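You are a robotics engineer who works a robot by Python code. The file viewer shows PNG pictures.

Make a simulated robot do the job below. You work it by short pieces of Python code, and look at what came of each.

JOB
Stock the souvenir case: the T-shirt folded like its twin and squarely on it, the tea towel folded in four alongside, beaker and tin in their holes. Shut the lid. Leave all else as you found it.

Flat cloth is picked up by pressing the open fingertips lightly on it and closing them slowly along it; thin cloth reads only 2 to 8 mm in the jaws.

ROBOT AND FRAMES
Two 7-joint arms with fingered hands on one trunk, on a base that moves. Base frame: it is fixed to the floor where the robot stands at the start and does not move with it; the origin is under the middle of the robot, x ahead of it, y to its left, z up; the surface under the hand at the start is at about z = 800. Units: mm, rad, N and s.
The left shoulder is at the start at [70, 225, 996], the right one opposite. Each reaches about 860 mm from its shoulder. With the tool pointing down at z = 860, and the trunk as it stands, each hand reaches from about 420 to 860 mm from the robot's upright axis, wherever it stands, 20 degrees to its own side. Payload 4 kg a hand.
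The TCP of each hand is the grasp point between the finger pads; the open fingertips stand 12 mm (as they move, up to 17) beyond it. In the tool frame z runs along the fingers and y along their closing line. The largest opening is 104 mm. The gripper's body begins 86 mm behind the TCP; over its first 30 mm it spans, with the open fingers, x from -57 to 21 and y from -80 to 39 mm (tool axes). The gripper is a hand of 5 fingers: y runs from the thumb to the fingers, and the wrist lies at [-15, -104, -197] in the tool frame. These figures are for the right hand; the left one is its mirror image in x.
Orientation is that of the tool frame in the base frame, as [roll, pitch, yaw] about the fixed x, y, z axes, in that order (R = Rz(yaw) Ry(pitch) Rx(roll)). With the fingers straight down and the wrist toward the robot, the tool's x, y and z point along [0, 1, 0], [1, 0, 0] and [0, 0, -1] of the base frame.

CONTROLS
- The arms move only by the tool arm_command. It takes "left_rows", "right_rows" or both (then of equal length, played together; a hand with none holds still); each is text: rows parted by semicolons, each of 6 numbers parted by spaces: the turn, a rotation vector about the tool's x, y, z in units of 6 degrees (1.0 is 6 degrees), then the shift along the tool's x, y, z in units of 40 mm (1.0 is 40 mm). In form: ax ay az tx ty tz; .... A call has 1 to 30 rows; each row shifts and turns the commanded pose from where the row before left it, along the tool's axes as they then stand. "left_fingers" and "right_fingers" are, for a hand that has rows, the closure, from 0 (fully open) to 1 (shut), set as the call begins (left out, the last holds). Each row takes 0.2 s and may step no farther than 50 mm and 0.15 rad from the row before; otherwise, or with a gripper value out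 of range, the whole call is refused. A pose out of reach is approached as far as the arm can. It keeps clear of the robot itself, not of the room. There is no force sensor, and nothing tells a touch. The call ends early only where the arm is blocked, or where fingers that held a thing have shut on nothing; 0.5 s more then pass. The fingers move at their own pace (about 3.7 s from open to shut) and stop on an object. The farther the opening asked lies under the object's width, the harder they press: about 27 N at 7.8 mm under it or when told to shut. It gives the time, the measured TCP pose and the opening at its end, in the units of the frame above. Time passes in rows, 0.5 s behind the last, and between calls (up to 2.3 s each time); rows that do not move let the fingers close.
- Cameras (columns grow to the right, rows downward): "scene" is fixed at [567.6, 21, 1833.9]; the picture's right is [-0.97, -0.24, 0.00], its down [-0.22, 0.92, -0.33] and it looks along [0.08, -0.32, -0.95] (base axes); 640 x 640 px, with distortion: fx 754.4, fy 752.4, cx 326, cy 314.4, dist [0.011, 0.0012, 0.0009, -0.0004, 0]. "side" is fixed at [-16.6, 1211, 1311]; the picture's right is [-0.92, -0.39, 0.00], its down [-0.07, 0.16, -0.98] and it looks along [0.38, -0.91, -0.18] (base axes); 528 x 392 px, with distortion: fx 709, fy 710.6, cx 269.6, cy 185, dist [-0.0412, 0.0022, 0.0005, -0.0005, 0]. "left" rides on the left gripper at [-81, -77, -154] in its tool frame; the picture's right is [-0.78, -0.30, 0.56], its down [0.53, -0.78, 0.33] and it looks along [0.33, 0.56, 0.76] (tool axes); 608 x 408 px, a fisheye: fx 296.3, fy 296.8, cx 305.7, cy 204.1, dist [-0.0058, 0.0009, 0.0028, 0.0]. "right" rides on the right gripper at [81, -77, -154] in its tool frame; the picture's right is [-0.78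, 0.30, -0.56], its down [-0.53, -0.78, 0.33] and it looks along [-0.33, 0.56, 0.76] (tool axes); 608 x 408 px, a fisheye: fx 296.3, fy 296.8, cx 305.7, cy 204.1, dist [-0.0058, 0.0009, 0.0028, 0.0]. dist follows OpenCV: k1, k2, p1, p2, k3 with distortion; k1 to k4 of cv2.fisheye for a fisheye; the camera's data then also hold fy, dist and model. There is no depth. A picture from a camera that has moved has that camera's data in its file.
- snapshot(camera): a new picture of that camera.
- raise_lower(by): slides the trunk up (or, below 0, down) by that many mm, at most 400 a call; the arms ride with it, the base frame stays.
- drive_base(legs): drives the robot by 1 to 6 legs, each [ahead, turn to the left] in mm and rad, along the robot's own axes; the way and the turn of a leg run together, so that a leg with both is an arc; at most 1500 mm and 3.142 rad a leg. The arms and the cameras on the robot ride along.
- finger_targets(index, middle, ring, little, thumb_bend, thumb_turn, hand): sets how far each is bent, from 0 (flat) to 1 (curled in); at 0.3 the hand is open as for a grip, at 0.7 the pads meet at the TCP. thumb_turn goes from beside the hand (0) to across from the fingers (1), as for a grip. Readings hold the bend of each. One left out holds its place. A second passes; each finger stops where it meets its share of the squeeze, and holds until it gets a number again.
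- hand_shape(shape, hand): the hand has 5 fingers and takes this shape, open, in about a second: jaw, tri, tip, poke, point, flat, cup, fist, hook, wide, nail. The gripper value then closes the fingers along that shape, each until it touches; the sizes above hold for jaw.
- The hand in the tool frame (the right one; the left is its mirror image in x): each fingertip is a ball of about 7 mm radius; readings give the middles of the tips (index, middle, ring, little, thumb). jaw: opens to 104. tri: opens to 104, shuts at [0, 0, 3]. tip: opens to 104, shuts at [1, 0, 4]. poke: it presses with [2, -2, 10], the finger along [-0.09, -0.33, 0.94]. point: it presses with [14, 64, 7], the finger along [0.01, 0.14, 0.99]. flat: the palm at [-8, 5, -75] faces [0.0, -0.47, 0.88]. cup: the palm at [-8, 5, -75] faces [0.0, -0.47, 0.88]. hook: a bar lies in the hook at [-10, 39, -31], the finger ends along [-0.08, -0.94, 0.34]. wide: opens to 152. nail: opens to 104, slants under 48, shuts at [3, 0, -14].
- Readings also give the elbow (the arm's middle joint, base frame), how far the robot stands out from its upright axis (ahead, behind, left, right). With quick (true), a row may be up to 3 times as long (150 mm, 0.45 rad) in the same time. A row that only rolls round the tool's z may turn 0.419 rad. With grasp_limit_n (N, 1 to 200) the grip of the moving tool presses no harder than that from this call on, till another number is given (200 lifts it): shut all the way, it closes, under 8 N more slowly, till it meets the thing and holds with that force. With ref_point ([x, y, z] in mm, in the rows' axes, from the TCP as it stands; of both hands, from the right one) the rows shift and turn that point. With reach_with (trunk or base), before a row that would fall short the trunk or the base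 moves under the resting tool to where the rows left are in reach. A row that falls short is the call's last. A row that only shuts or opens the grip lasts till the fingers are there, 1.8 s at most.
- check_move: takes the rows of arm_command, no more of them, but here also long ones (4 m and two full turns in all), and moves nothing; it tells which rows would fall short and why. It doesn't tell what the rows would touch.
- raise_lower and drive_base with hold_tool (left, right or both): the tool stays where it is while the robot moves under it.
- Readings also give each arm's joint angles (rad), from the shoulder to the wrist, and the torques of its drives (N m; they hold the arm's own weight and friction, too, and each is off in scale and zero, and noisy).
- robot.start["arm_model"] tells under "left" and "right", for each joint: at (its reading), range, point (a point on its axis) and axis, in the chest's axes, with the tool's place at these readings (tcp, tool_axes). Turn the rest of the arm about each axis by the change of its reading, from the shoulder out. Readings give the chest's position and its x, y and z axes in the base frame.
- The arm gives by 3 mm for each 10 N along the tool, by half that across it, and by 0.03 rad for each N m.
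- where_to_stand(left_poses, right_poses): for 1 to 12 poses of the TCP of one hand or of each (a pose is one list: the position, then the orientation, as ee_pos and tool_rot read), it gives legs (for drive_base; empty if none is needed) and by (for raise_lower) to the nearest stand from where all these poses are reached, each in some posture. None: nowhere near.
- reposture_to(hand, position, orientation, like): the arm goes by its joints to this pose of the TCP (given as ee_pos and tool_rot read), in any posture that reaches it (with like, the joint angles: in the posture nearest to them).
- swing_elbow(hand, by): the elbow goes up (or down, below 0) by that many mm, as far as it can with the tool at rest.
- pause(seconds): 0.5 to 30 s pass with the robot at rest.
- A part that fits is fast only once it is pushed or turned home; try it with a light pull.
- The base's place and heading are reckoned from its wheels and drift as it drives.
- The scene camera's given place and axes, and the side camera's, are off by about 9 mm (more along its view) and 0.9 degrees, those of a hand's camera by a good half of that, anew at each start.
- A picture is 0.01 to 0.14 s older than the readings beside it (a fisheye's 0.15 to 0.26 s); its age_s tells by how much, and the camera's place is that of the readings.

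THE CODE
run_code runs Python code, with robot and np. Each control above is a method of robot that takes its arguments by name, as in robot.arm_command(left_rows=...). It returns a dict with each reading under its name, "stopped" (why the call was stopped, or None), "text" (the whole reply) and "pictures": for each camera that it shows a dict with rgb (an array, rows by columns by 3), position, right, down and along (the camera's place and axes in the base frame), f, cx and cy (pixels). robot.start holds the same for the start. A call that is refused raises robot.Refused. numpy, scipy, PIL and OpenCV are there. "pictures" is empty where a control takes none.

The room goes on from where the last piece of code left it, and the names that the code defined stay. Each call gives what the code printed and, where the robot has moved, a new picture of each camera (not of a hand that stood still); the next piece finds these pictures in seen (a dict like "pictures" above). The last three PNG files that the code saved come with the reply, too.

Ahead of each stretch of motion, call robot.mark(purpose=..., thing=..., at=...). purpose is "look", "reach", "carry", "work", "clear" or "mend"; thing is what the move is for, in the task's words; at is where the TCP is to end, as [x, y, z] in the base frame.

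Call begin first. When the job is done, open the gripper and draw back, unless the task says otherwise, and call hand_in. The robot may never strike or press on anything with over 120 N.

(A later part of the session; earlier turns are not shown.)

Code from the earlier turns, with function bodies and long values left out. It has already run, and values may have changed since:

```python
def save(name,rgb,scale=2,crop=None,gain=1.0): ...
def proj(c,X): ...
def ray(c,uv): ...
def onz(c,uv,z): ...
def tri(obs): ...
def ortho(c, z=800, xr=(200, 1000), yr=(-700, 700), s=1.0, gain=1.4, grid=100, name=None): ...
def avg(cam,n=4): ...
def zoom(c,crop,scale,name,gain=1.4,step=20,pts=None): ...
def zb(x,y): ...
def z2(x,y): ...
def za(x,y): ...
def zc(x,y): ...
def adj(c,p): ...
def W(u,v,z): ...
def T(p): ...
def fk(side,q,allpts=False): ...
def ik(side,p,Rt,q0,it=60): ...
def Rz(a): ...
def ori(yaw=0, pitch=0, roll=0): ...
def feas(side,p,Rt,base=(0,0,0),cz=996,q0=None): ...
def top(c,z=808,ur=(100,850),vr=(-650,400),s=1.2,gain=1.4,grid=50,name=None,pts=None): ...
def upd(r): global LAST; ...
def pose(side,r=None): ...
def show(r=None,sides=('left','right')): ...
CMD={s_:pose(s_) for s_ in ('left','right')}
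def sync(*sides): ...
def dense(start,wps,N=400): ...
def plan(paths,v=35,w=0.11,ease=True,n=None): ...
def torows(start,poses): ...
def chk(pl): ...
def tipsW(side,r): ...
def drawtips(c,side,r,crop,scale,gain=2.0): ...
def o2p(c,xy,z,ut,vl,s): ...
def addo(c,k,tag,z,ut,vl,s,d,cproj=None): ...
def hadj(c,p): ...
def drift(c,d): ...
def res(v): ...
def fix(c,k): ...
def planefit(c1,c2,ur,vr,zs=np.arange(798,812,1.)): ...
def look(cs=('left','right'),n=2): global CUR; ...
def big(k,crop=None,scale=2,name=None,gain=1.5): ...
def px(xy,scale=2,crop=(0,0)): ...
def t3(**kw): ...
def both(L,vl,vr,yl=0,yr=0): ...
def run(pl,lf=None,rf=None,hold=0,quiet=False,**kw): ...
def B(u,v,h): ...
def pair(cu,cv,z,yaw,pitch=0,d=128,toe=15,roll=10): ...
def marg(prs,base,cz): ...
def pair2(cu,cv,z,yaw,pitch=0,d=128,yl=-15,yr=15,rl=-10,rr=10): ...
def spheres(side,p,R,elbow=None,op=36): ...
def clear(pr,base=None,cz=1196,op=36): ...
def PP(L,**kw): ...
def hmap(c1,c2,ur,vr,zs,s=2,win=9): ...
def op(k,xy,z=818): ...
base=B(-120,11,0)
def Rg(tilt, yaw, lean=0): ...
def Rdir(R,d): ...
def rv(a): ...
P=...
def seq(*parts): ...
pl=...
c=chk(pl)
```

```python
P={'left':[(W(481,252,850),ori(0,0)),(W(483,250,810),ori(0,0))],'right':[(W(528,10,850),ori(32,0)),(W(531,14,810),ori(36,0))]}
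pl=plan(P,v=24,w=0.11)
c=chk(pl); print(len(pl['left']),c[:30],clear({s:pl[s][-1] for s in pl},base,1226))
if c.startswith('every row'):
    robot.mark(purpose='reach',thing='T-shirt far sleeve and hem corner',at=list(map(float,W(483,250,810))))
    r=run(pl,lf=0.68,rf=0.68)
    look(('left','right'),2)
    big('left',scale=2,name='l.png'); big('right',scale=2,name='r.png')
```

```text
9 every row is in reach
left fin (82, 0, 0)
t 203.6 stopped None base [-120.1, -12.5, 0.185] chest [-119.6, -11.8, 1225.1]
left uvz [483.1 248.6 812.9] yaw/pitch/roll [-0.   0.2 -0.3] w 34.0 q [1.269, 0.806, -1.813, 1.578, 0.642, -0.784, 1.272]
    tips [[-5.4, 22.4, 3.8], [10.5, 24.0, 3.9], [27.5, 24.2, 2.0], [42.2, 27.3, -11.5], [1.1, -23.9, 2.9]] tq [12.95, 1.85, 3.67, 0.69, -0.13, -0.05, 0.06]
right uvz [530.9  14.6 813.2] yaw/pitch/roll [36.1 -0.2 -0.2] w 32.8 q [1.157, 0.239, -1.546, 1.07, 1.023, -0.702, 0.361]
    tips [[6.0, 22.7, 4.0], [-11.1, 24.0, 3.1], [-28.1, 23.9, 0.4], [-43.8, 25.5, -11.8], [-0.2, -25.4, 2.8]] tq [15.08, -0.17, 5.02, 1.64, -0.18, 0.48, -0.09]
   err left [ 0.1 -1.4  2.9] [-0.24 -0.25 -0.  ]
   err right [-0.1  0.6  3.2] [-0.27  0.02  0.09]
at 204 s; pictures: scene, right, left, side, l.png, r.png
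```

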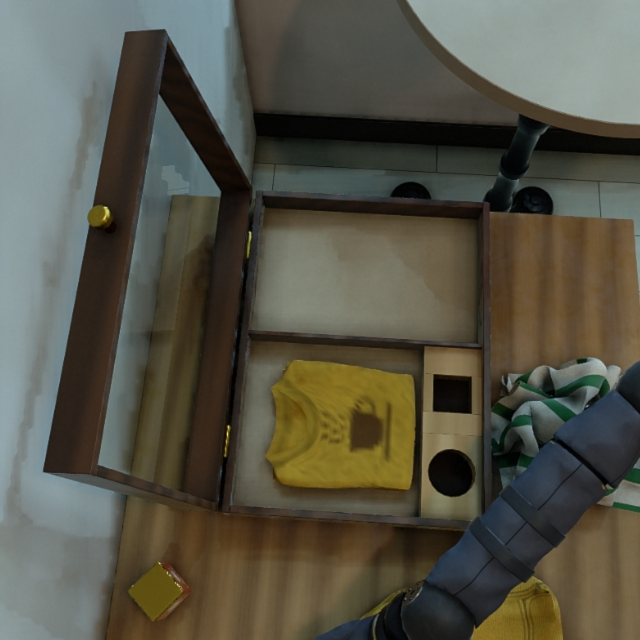

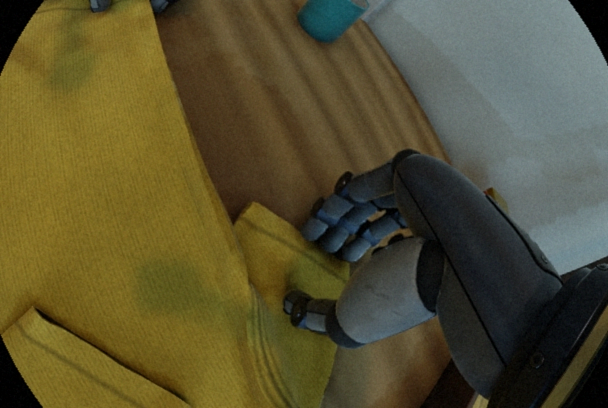

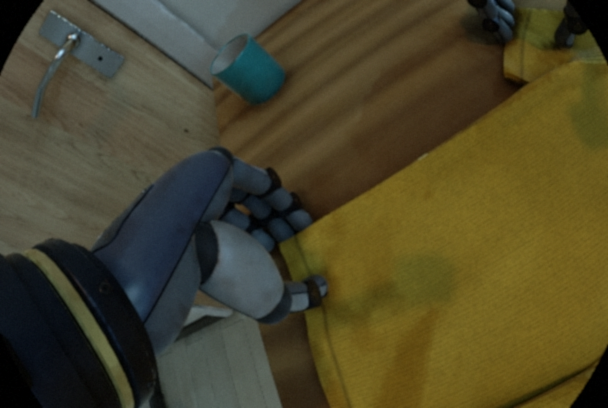

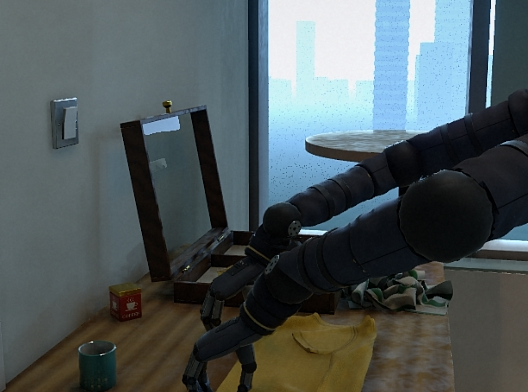

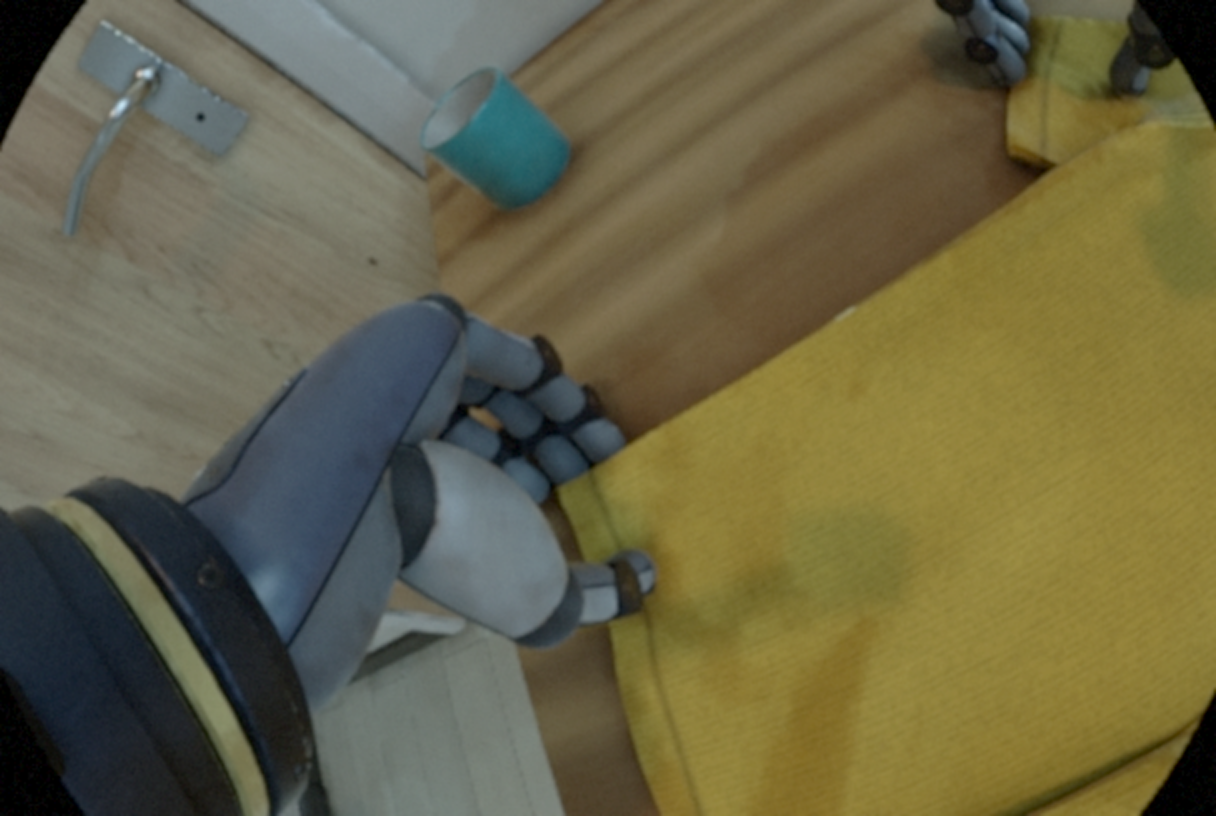

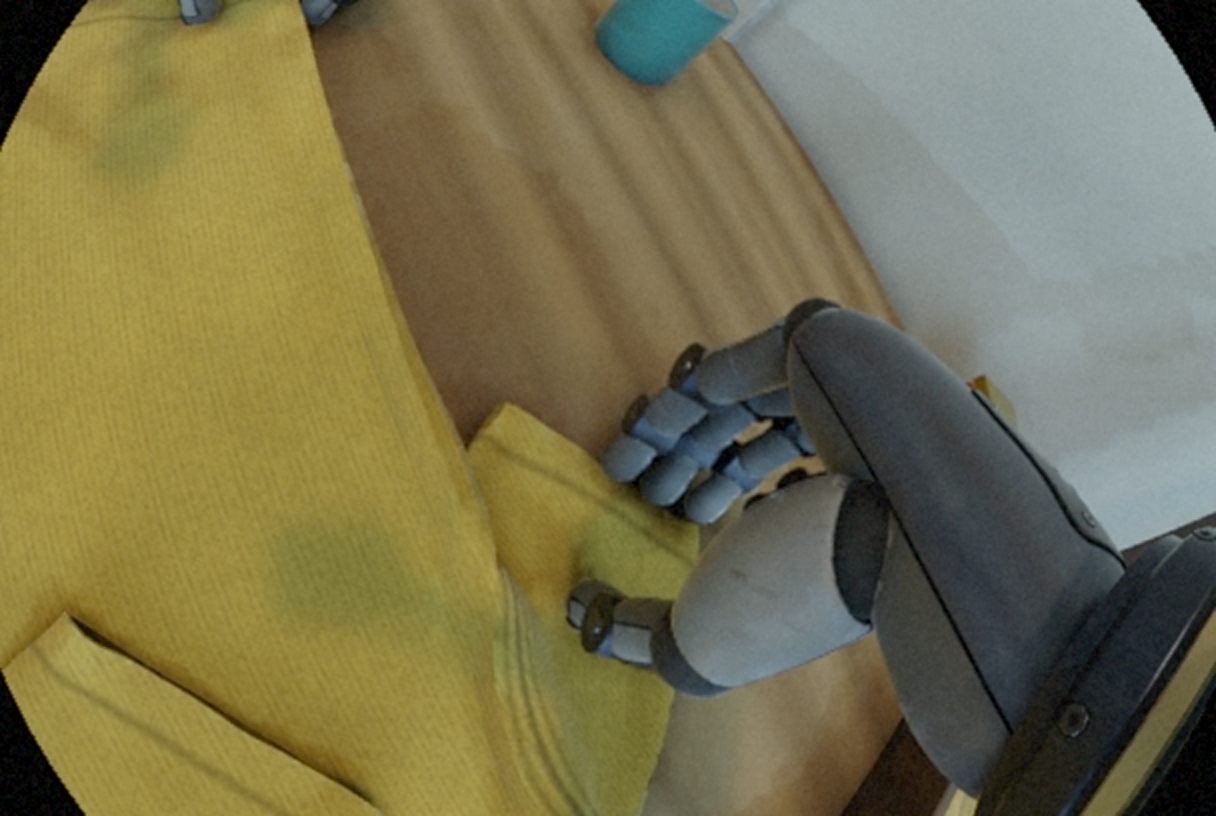

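```python
pl=plan({'left':[(W(473,250,810),ori(0,0))],'right':[CMD['right']]},n=6,ease=False)
r=run(pl,lf=1.0,rf=1.0,hold=3)
look(('left','right'),2)
big('left',scale=2,name='l.png'); big('right',scale=2,name='r.png')
```

```text
t 205.8 stopped None base [-120.1, -12.5, 0.185] chest [-119.9, -11.8, 1224.9]
left uvz [473.  248.2 813.7] yaw/pitch/roll [-0.   0.3 -0.3] w 0.0 q [1.26, 0.829, -1.808, 1.62, 0.618, -0.801, 1.293]
    tips [[-7.2, 6.1, 4.6], [11.1, 0.4, 4.9], [27.7, 0.9, -0.3], [43.0, 1.4, -12.0], [0.1, -5.9, 4.2]] tq [12.09, 1.62, 4.0, -0.58, -0.36, 0.04, 0.21]
right uvz [530.6  14.4 813.1] yaw/pitch/roll [36.1 -0.1 -0.2] w 0.0 q [1.157, 0.239, -1.548, 1.072, 1.021, -0.7, 0.365]
    tips [[5.8, 2.4, 4.4], [-13.7, 0.8, 2.8], [-27.9, -0.6, -0.3], [-42.3, 1.2, -11.9], [-0.3, -9.2, 2.6]] tq [15.92, -0.24, 4.91, 1.48, -0.23, 0.36, -0.02]
   err left [ 0.  -1.8  3.7] [-0.22 -0.37 -0.  ]
   err right [-0.4  0.4  3.1] [-0.18 -0.06  0.09]
at 206 s; pictures: scene, right, left, side, l.png, r.png
```

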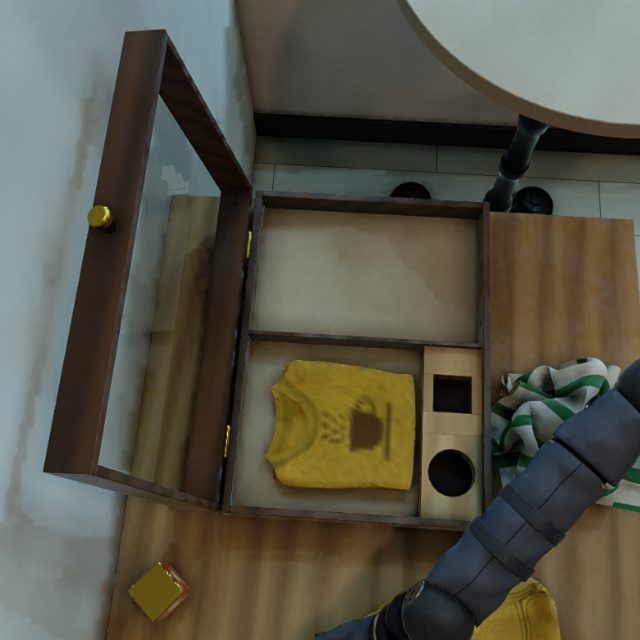

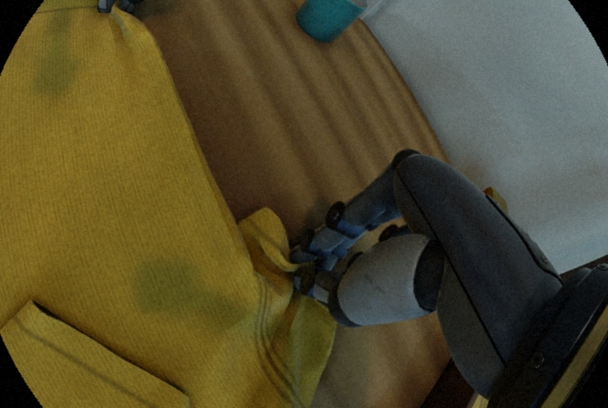

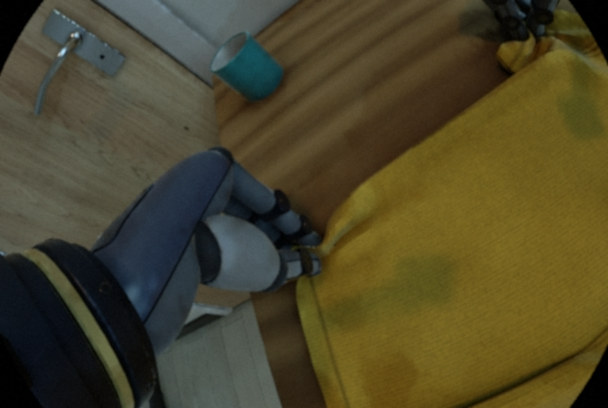

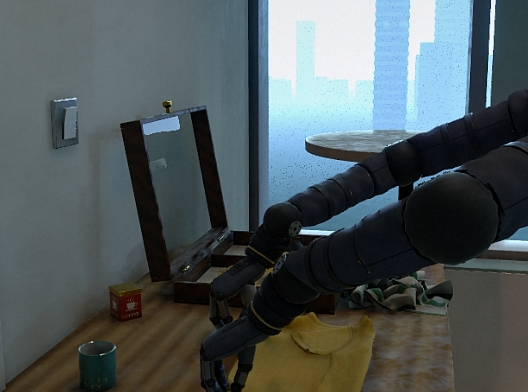

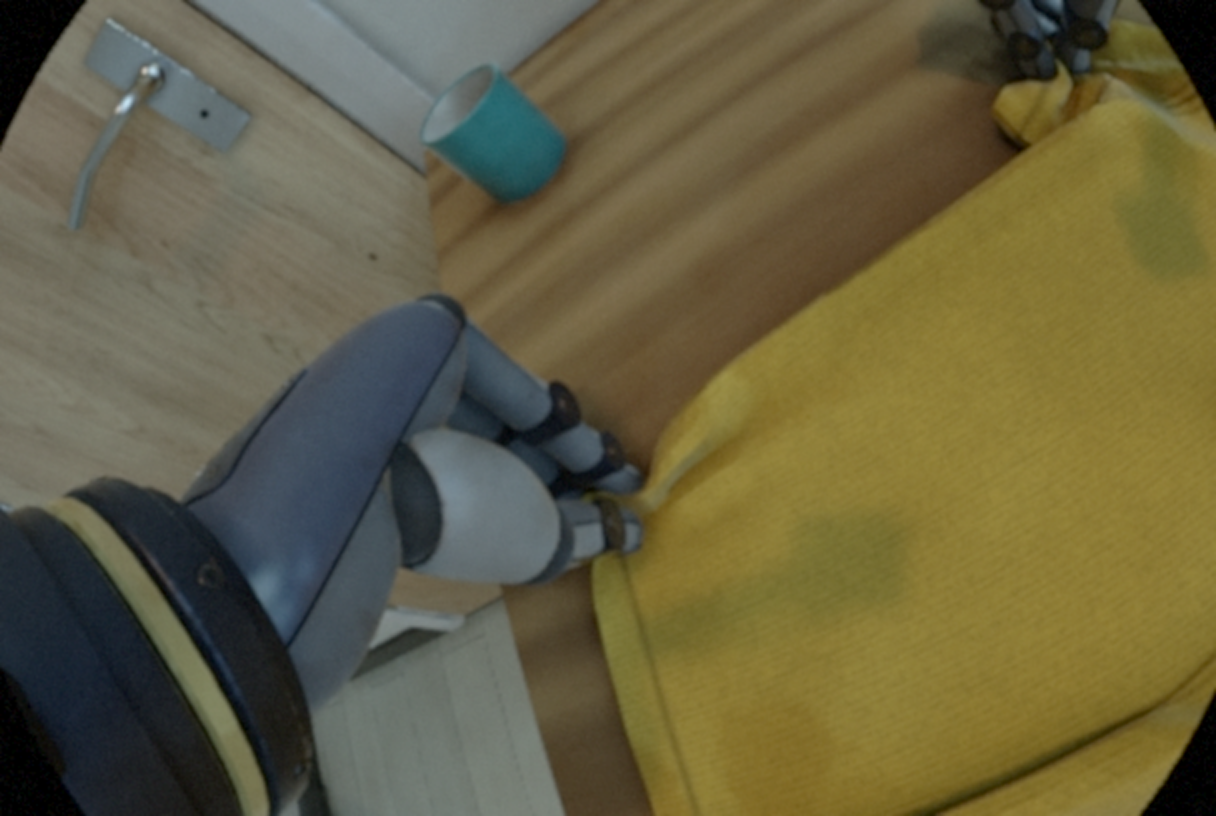

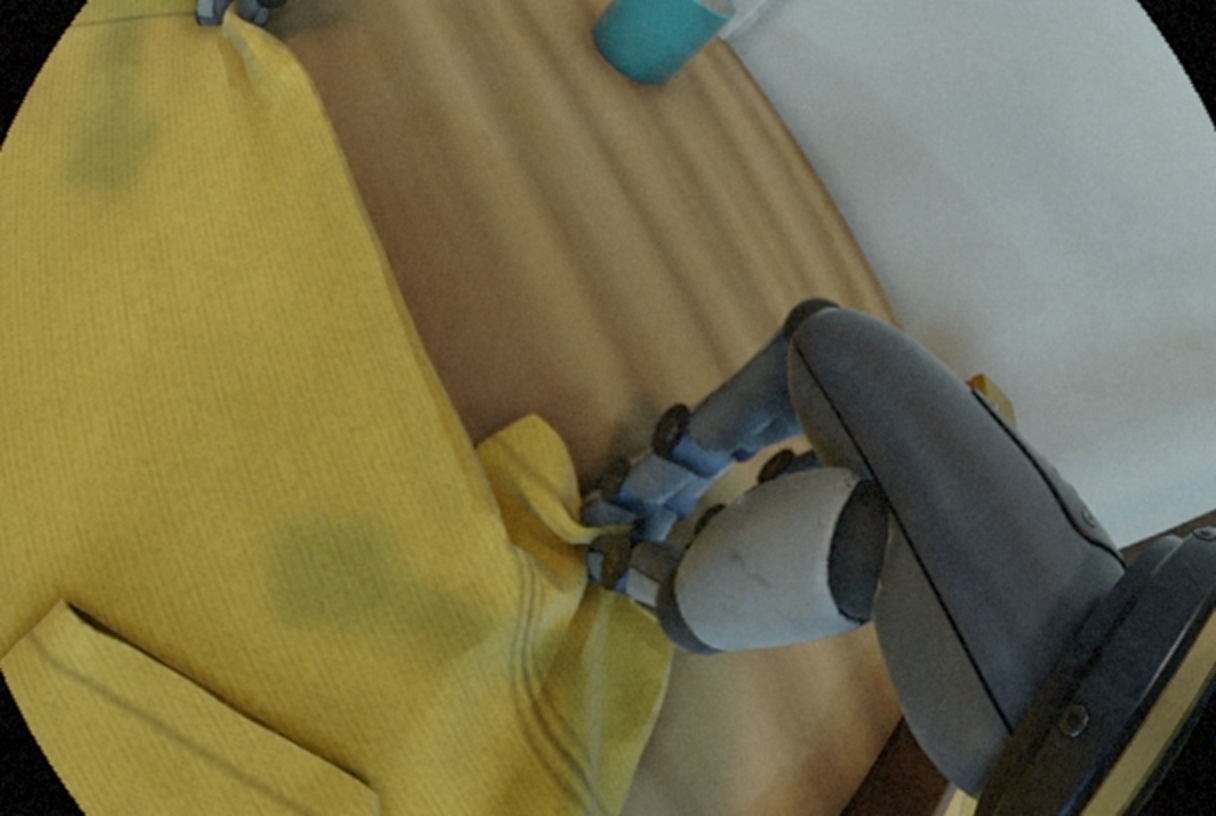

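```python
P={'left':[(W(462,250,836),ori(0,6)),(W(432,251,858),ori(0,17)),(W(403,252,853),ori(0,30)),(W(403,252,826),ori(0,40))],
   'right':[(W(516,6,853),ori(26,5,-5)),(W(458,-5,902),ori(6,17,-12)),(W(385,-10,888),ori(-12,30,-8)),(W(338,-10,833),ori(-22,40,0))]}
pl=plan(P,v=20,w=0.09)
c=chk(pl); print(len(pl['left']),c[:30])
prs=[{s:pl[s][i] for s in pl} for i in range(0,len(pl['left']),2)]+[{s:pl[s][-1] for s in pl}]
print(marg(prs,base,1226).round(2)); cl=[clear(p,base,1226)[0] for p in prs]; print(cl)
if c.startswith('every row') and min(cl)>15:
    robot.mark(purpose='work',thing='T-shirt: fold the second side',at=list(map(float,W(403,252,826))))
    r=run(pl)
    look(('left','right','side','scene'),2)
    big('left',scale=2,name='l.png'); big('side',scale=2,name='s.png'); big('right',scale=2,name='r.png')
```

```text
18 every row is in reach
left fin
[0.88 0.66 0.78 0.72 0.68 0.74 0.6  0.69 0.54 0.47 0.48 0.32 0.47 0.4
 0.51 0.42 0.58 0.42 0.6  0.42]
[81, 69, 56, 42, 28, 19, 7, 1, -1, -1]
at 206 s; pictures: scene, side
```

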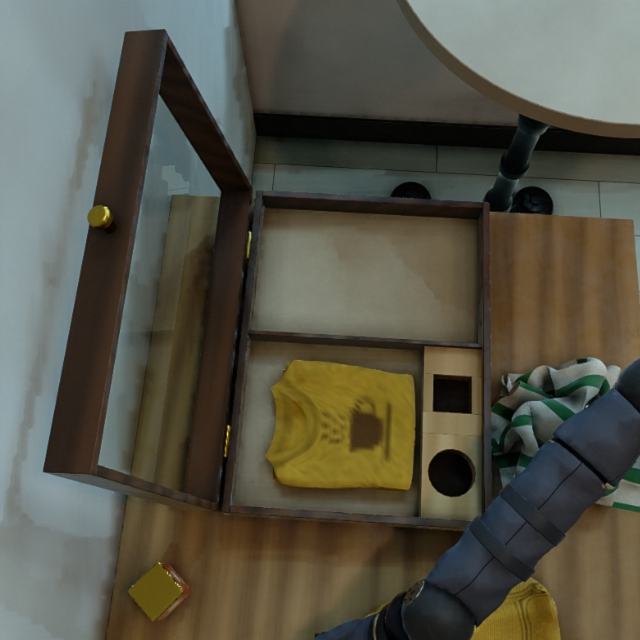

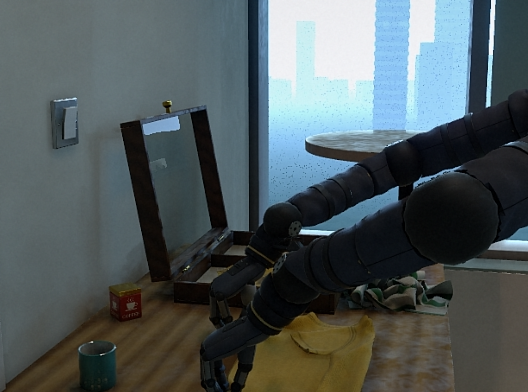

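```python
P={'left':[(W(462,250,836),ori(-1,6)),(W(432,251,858),ori(-3,17)),(W(403,252,853),ori(-5,30)),(W(403,252,826),ori(-6,40))],
   'right':[(W(516,6,853),ori(28,5,-2)),(W(458,-5,902),ori(13,17,-4)),(W(385,-10,888),ori(0,30,-2)),(W(338,-10,833),ori(-8,38,0))]}
pl=plan(P,v=20,w=0.085)
c=chk(pl); print(len(pl['left']),c[:30])
prs=[{s:pl[s][i] for s in pl} for i in range(0,len(pl['left']),2)]+[{s:pl[s][-1] for s in pl}]
print(marg(prs,base,1226).round(2)); cl=[clear(p,base,1226)[0] for p in prs]; print(cl)
if c.startswith('every row') and min(cl)>15:
    robot.mark(purpose='work',thing='T-shirt: fold the second side',at=list(map(float,W(403,252,826))))
    r=run(pl)
    look(('left','right','side','scene'),2)
    big('left',scale=2,name='l.png'); big('side',scale=2,name='s.png'); big('right',scale=2,name='r.png')
```

```text
17 every row is in reach
left fin
[0.88 0.66 0.78 0.74 0.67 0.8  0.58 0.77 0.52 0.64 0.48 0.54 0.5  0.53
 0.56 0.58 0.62 0.62 0.62 0.6 ]
[83, 81, 78, 74, 69, 63, 57, 54, 52, 52]
t 210.0 stopped None base [-120.1, -12.5, 0.185] chest [-118.3, -11.2, 1225.7]
left uvz [403.1 251.  825.8] yaw/pitch/roll [-5.7 40.  -0. ] w 0.0 q [0.799, 1.033, -1.742, 1.904, -0.855, -1.014, 2.128]
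    tips [[-7.3, 7.2, 4.9], [11.1, 0.4, 4.9], [27.7, 0.9, -0.3], [43.0, 1.4, -12.0], [-0.3, -4.9, 4.0]] tq [9.04, 5.64, 3.78, 2.31, -0.75, -0.64, 0.08]
right uvz [338.1  -9.3 833.8] yaw/pitch/roll [-7.6 37.8 -0.5] w 0.0 q [0.698, 0.323, -1.735, 1.864, -0.63, -1.772, 1.747]
    tips [[6.7, 2.9, 4.1], [-9.9, 3.1, 3.9], [-27.9, -0.6, -0.3], [-42.3, 1.2, -11.9], [-0.4, -7.7, 2.8]] tq [9.33, -1.05, 4.5, 4.89, -0.96, -0.14, -0.08]
   err left [ 0.1 -1.  -0.2] [ 0.   -0.03  0.27]
   err right [0.1 0.7 0.8] [-0.41  0.19  0.09]
at 210 s; pictures: scene, right, left, side, l.png, s.png, r.png
```

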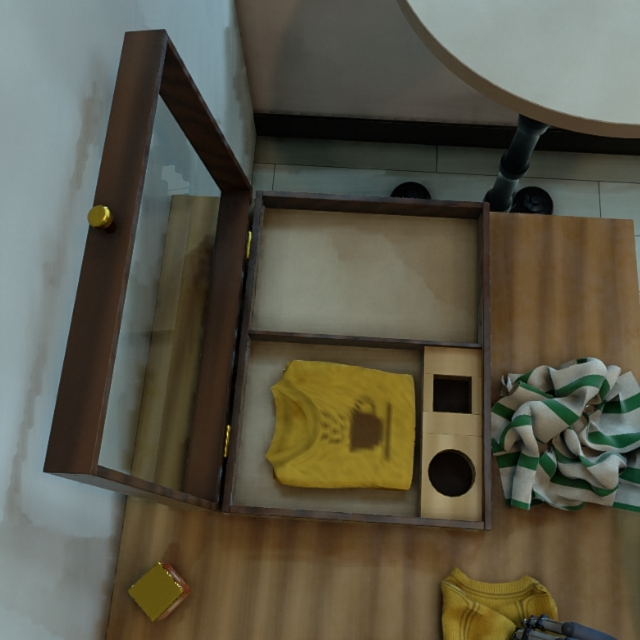

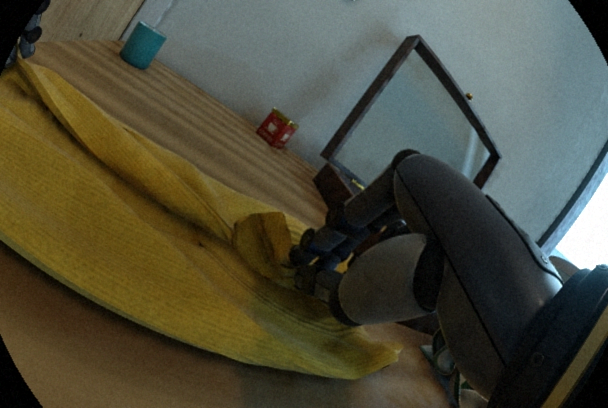

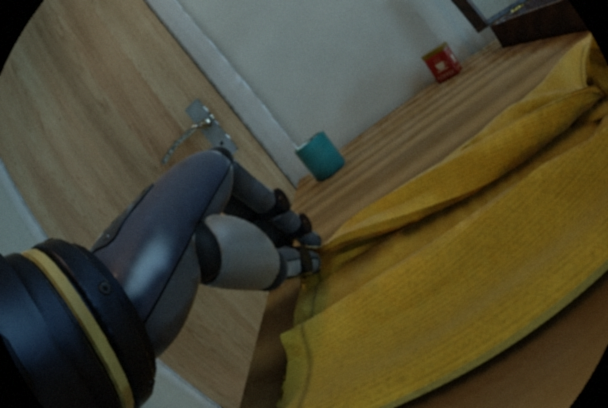

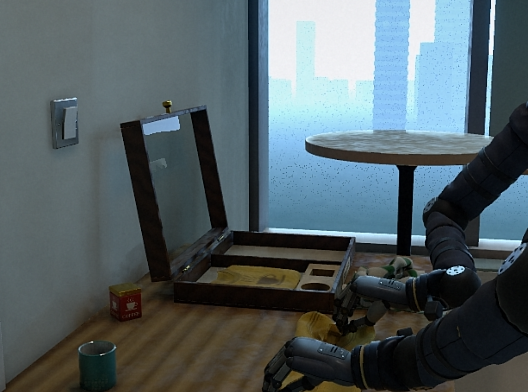

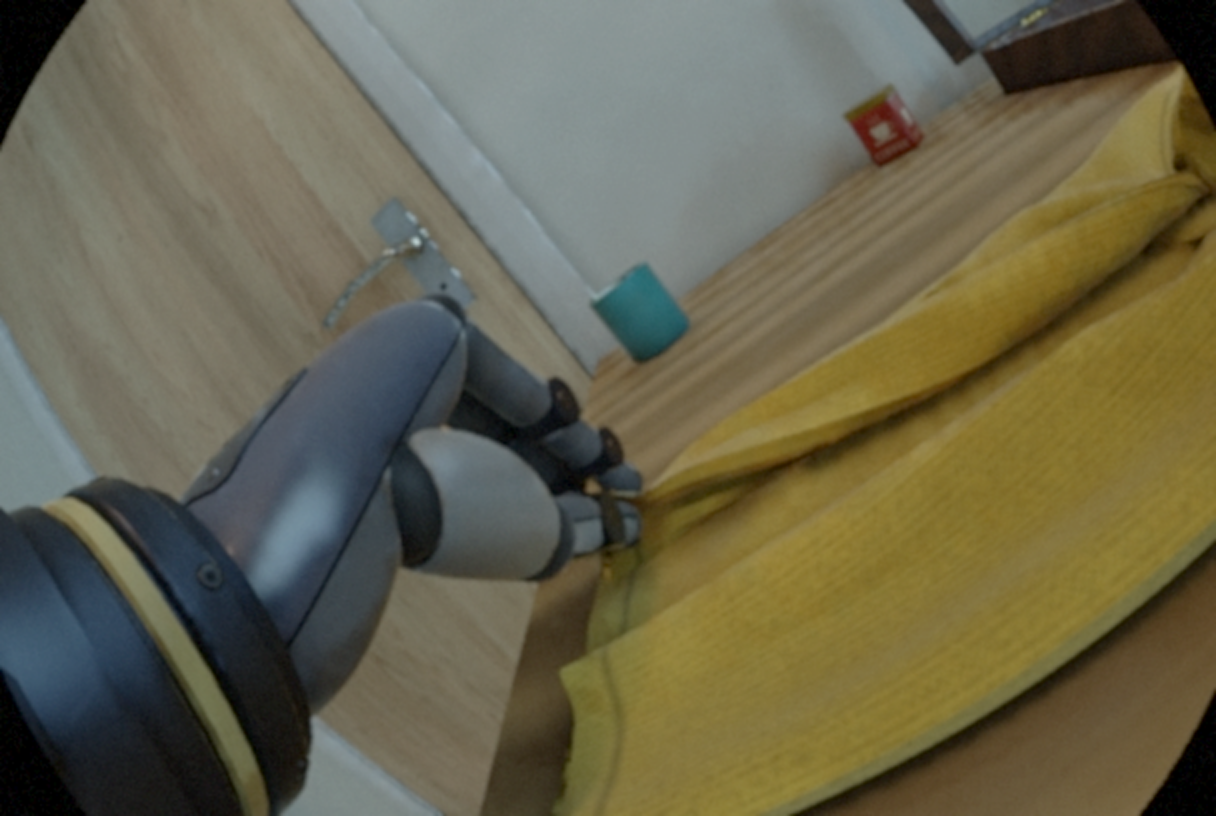

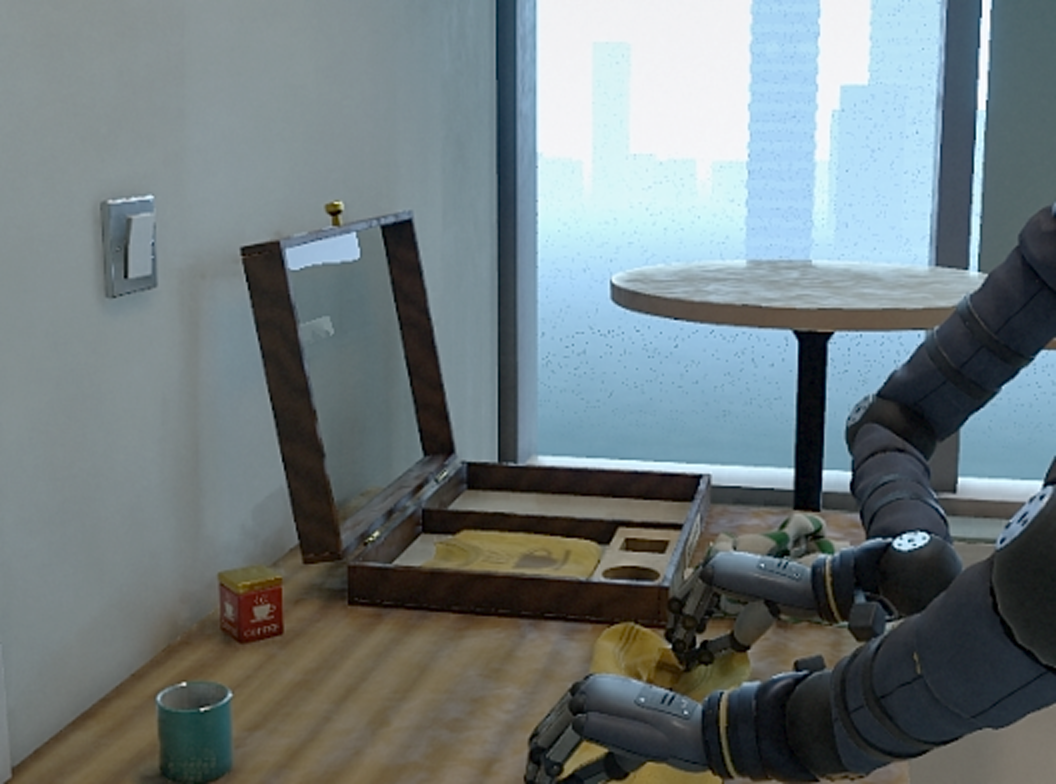

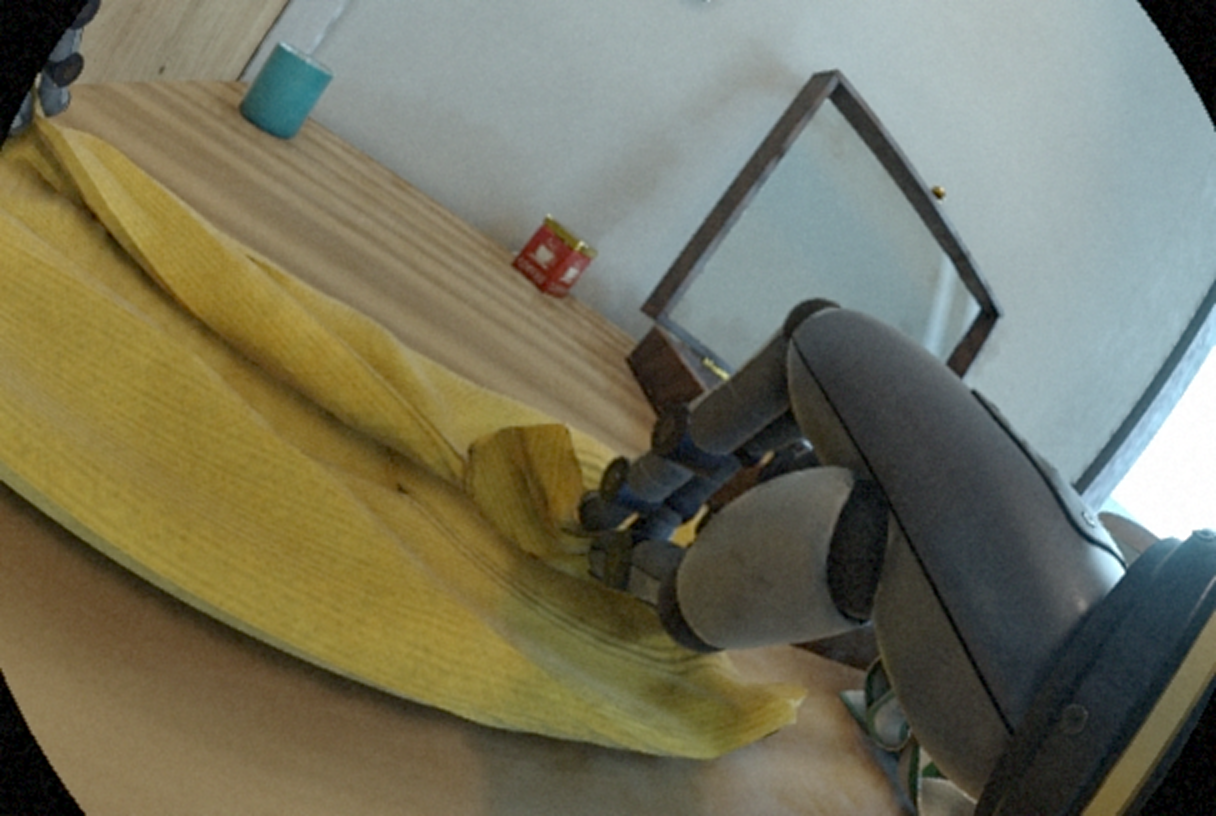

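```python
look(('left','right','side','scene'),3)
a=top(CUR['scene'],812,(220,520),(-160,20),3.0,grid=20,name='c.png')
a=top(CUR['left'],809,(220,520),(-160,320),2.2,name='l.png')
a=top(CUR['right'],809,(220,520),(-160,320),2.2,name='r.png')
```

```text
at 210 s; pictures: c.png, l.png, r.png
```

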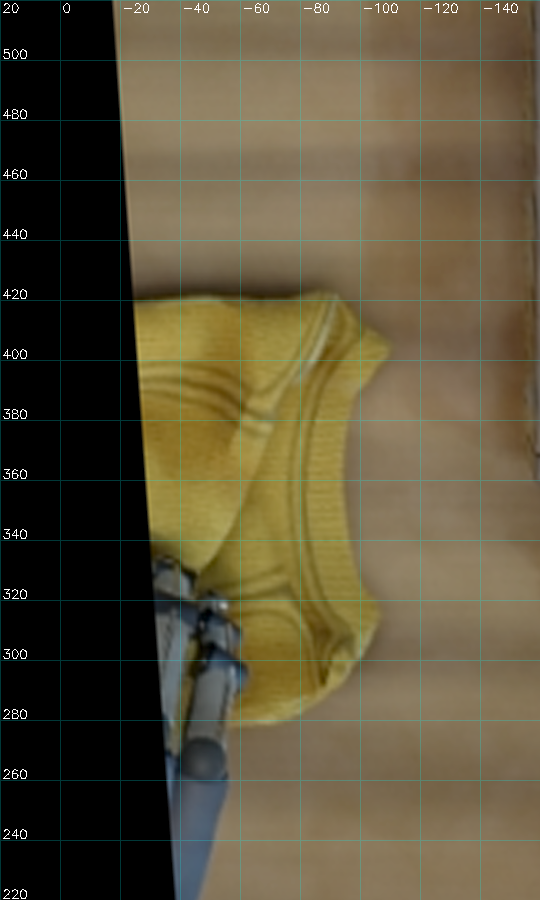

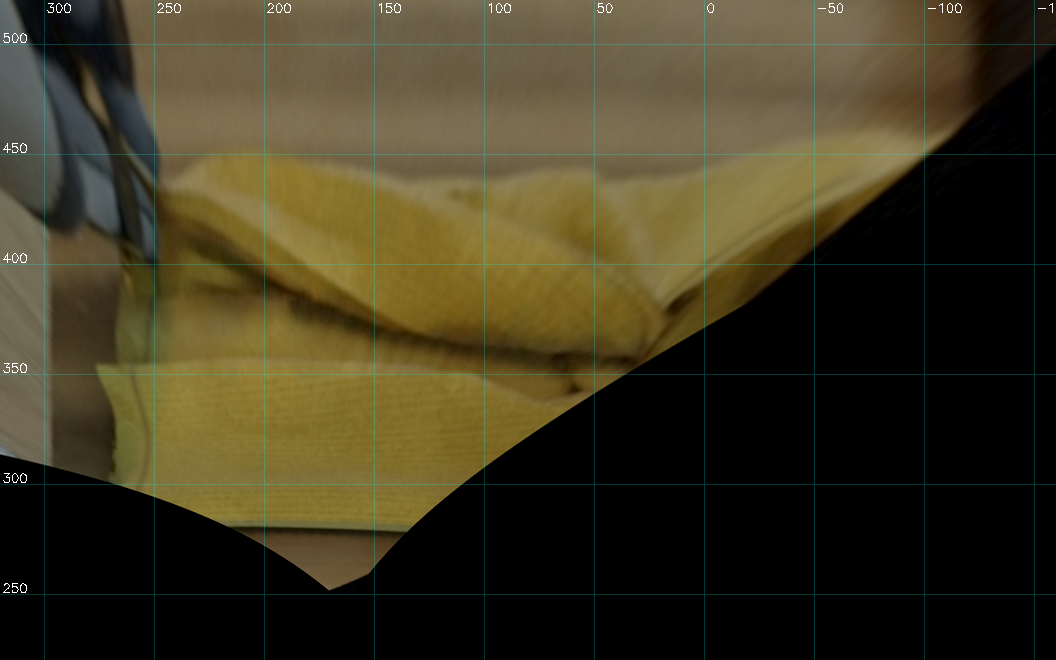

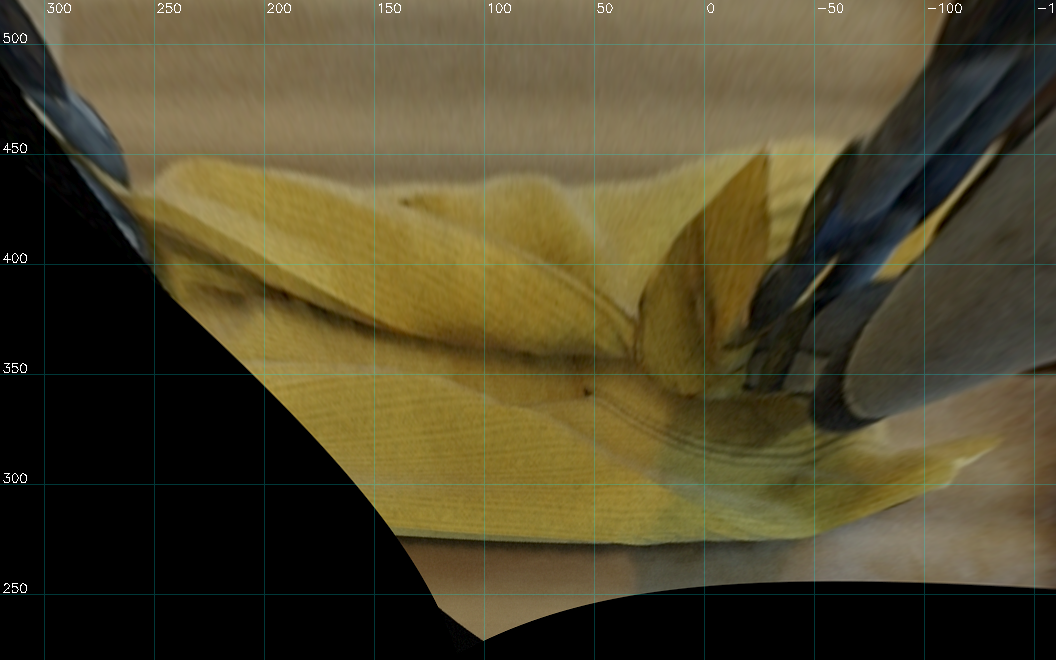

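```python
P={'left':[(W(405,252,829),ori(-6,42)),(W(407,252,824),ori(-6,44))],
   'right':[(W(358,-14,850),ori(-8,38,0)),(W(374,-18,836),ori(-8,40,0))]}
pl=plan(P,v=12,w=0.085)
r=run(pl)
look(('left','right','side','scene'),3)
a=top(CUR['scene'],812,(220,520),(-160,20),3.0,grid=20,name='c.png')
a=top(CUR['left'],809,(220,520),(-160,320),2.2,name='l.png')
big('right',scale=2,name='r.png')
```

```text
t 211.5 stopped None base [-120.1, -12.5, 0.185] chest [-118.2, -11.2, 1225.3]
left uvz [407.  251.6 824.5] yaw/pitch/roll [-5.8 44.   0.2] w 0.0 q [0.766, 1.011, -1.735, 1.857, -0.956, -1.054, 2.19]
    tips [[-7.3, 7.2, 4.9], [11.1, 0.4, 4.9], [27.7, 0.9, -0.3], [43.0, 1.4, -12.0], [-0.3, -4.9, 4.0]] tq [9.1, 5.04, 3.43, 2.54, -0.72, -0.72, 0.18]
right uvz [374.1 -17.8 836. ] yaw/pitch/roll [-7.7 39.7 -0.2] w 0.0 q [0.742, 0.344, -1.714, 1.805, -0.614, -1.691, 1.777]
    tips [[6.7, 2.9, 4.1], [-9.9, 3.1, 3.9], [-27.9, -0.6, -0.3], [-42.3, 1.2, -11.9], [-0.4, -7.7, 2.8]] tq [10.24, -1.46, 4.93, 4.25, -0.99, -0.19, -0.02]
   err left [-0.  -0.4  0.5] [0.11 0.03 0.32]
   err right [0.1 0.2 0. ] [-0.19  0.31  0.15]
at 212 s; pictures: scene, right, left, side, c.png, l.png, r.png
```

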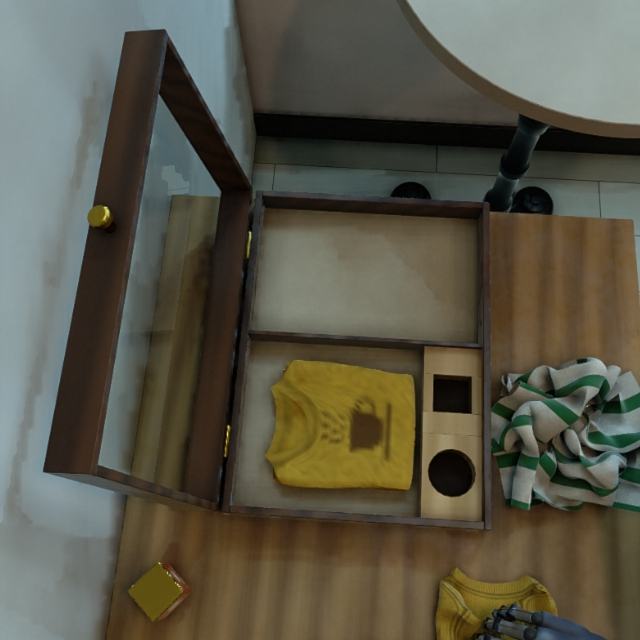

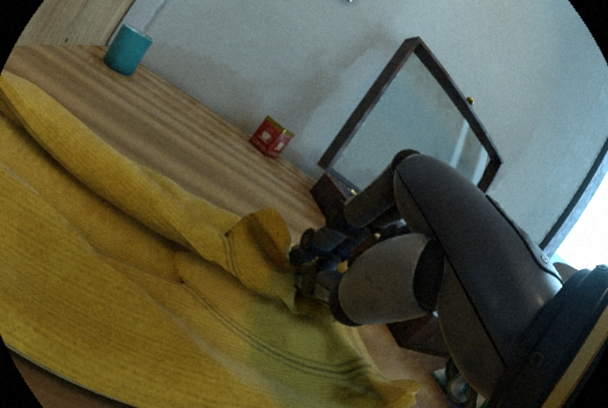

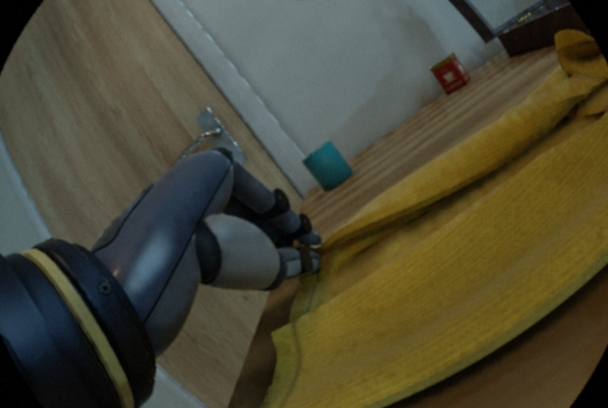

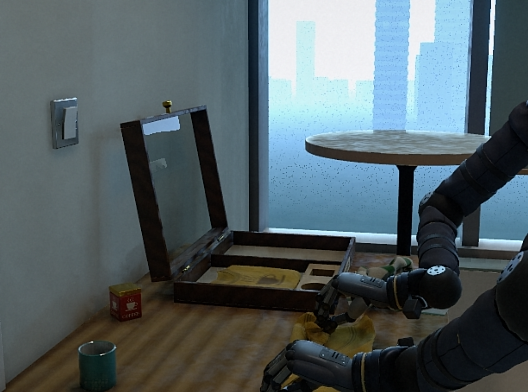

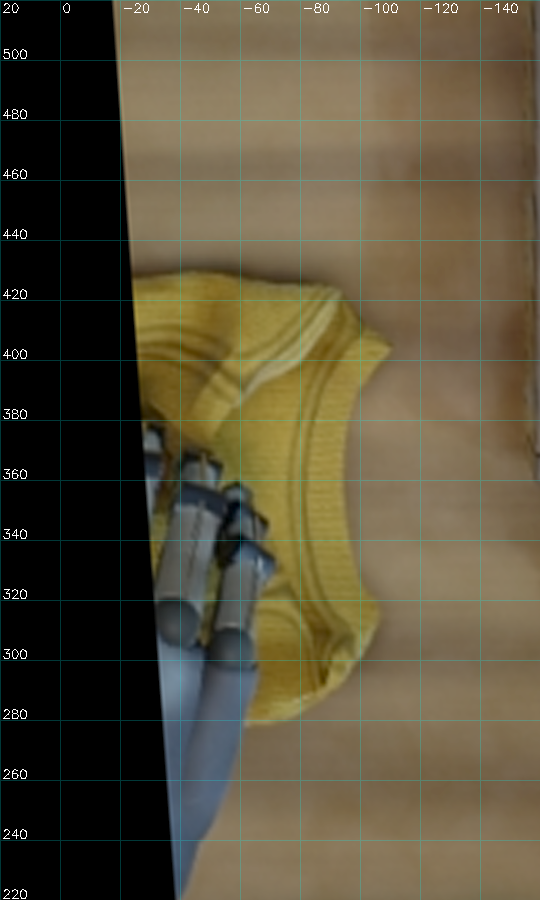

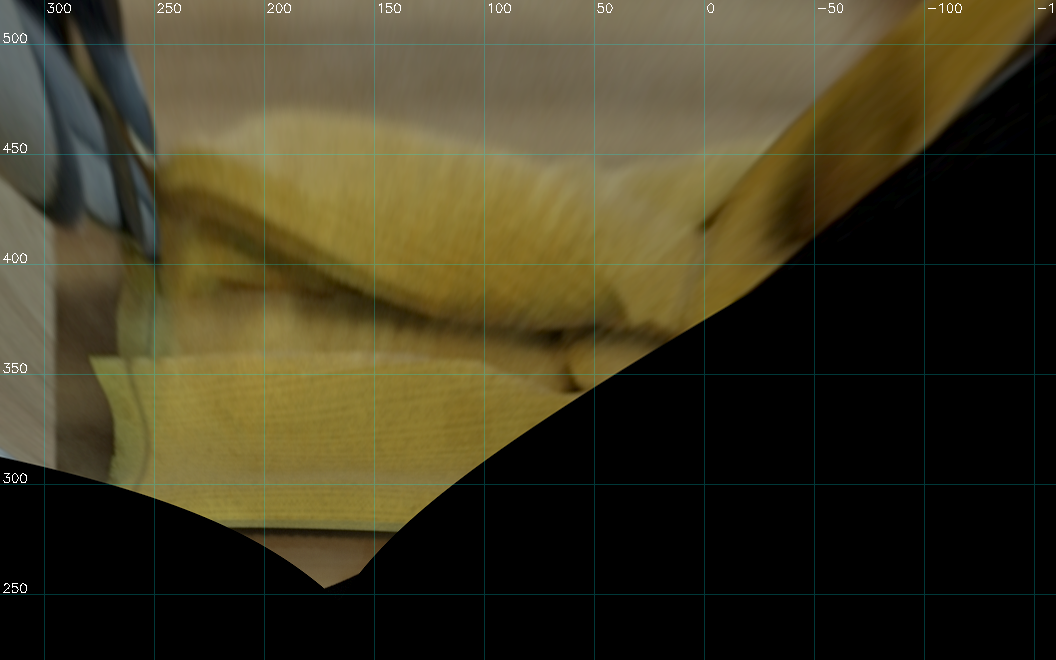

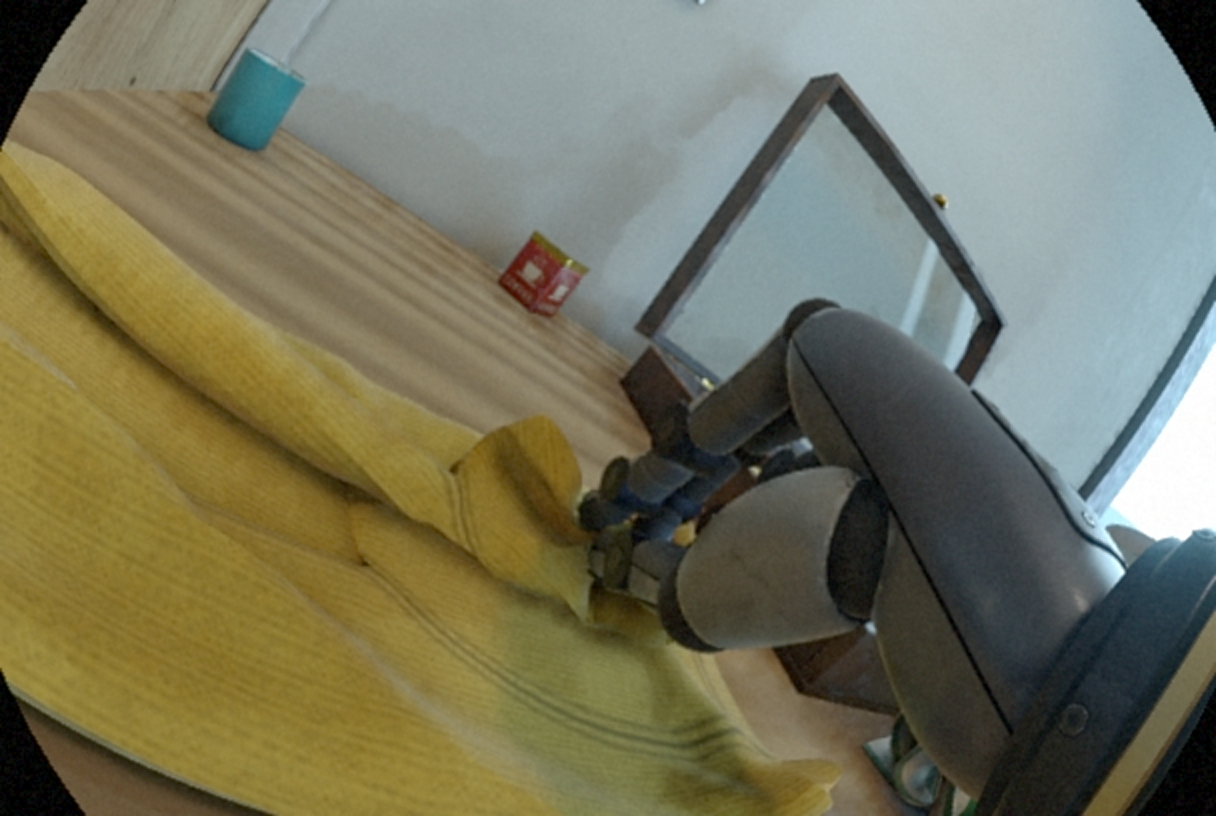

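```python
L=CMD['left']
P={'left':[(W(409,252,830),ori(-6,38)),(W(412,252,836),ori(-6,32)),(W(412,252,836),ori(-6,32))],
   'right':[(W(410,-17,872),ori(-3,26)),(W(455,-15,874),ori(3,12)),(W(488,-12,854),ori(8,4))]}
P2={'left':[(W(410,252,836),ori(-6,34)),(W(406,252,832),ori(-6,40)),(W(404,252,824),ori(-6,44))],
   'right':[(W(445,-15,878),ori(3,14)),(W(396,-17,866),ori(-3,29)),(W(367,-17,833),ori(-8,40))]}
pl=seq((P,dict(v=24,w=0.11)),(P2,dict(v=20,w=0.1)))
c=chk(pl); print(len(pl['left']),c[:30])
prs=[{s:pl[s][i] for s in pl} for i in range(0,len(pl['left']),2)]+[{s:pl[s][-1] for s in pl}]
cl=[clear(p,base,1226)[0] for p in prs]; print(cl)
if c.startswith('every row') and min(cl)>15:
    robot.mark(purpose='mend',thing='T-shirt: widen the second fold',at=list(map(float,W(367,-17,833))))
    r=run(pl)
    look(('left','right','side','scene'),3)
    a=top(CUR['scene'],812,(220,520),(-160,20),3.0,grid=20,name='c.png')
    big('left',scale=2,name='l.png')
    big('right',scale=2,name='r.png')
```

```text
19 every row is in reach
left fin
[57, 81, 102, 131, 147, 135, 113, 88, 64, 52, 52]
t 216.2 stopped None base [-120.1, -12.5, 0.185] chest [-118.3, -11.3, 1225.5]
left uvz [404.1 250.5 823.7] yaw/pitch/roll [-5.8 44.3 -0.1] w 0.0 q [0.744, 1.011, -1.717, 1.857, -0.974, -1.054, 2.194]
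    tips [[-7.3, 7.2, 4.9], [11.1, 0.4, 4.9], [27.7, 0.9, -0.3], [43.0, 1.4, -12.0], [-0.3, -4.9, 4.0]] tq [9.26, 6.17, 4.37, 2.45, -0.82, -0.77, 0.14]
right uvz [367.2 -16.9 833.3] yaw/pitch/roll [-7.6 39.9 -0.3] w 0.0 q [0.726, 0.34, -1.719, 1.806, -0.634, -1.702, 1.777]
    tips [[6.7, 2.9, 4.1], [-11.7, 3.5, 3.8], [-27.9, -0.6, -0.3], [-42.3, 1.2, -11.9], [-1.3, -7.5, 2.3]] tq [10.18, -1.75, 4.87, 4.23, -0.97, -0.23, -0.09]
   err left [ 0.1 -1.5 -0.3] [-0.03 -0.33  0.15]
   err right [0.2 0.1 0.3] [-0.23  0.08  0.2 ]
at 216 s; pictures: scene, right, side, c.png, l.png, r.png
```

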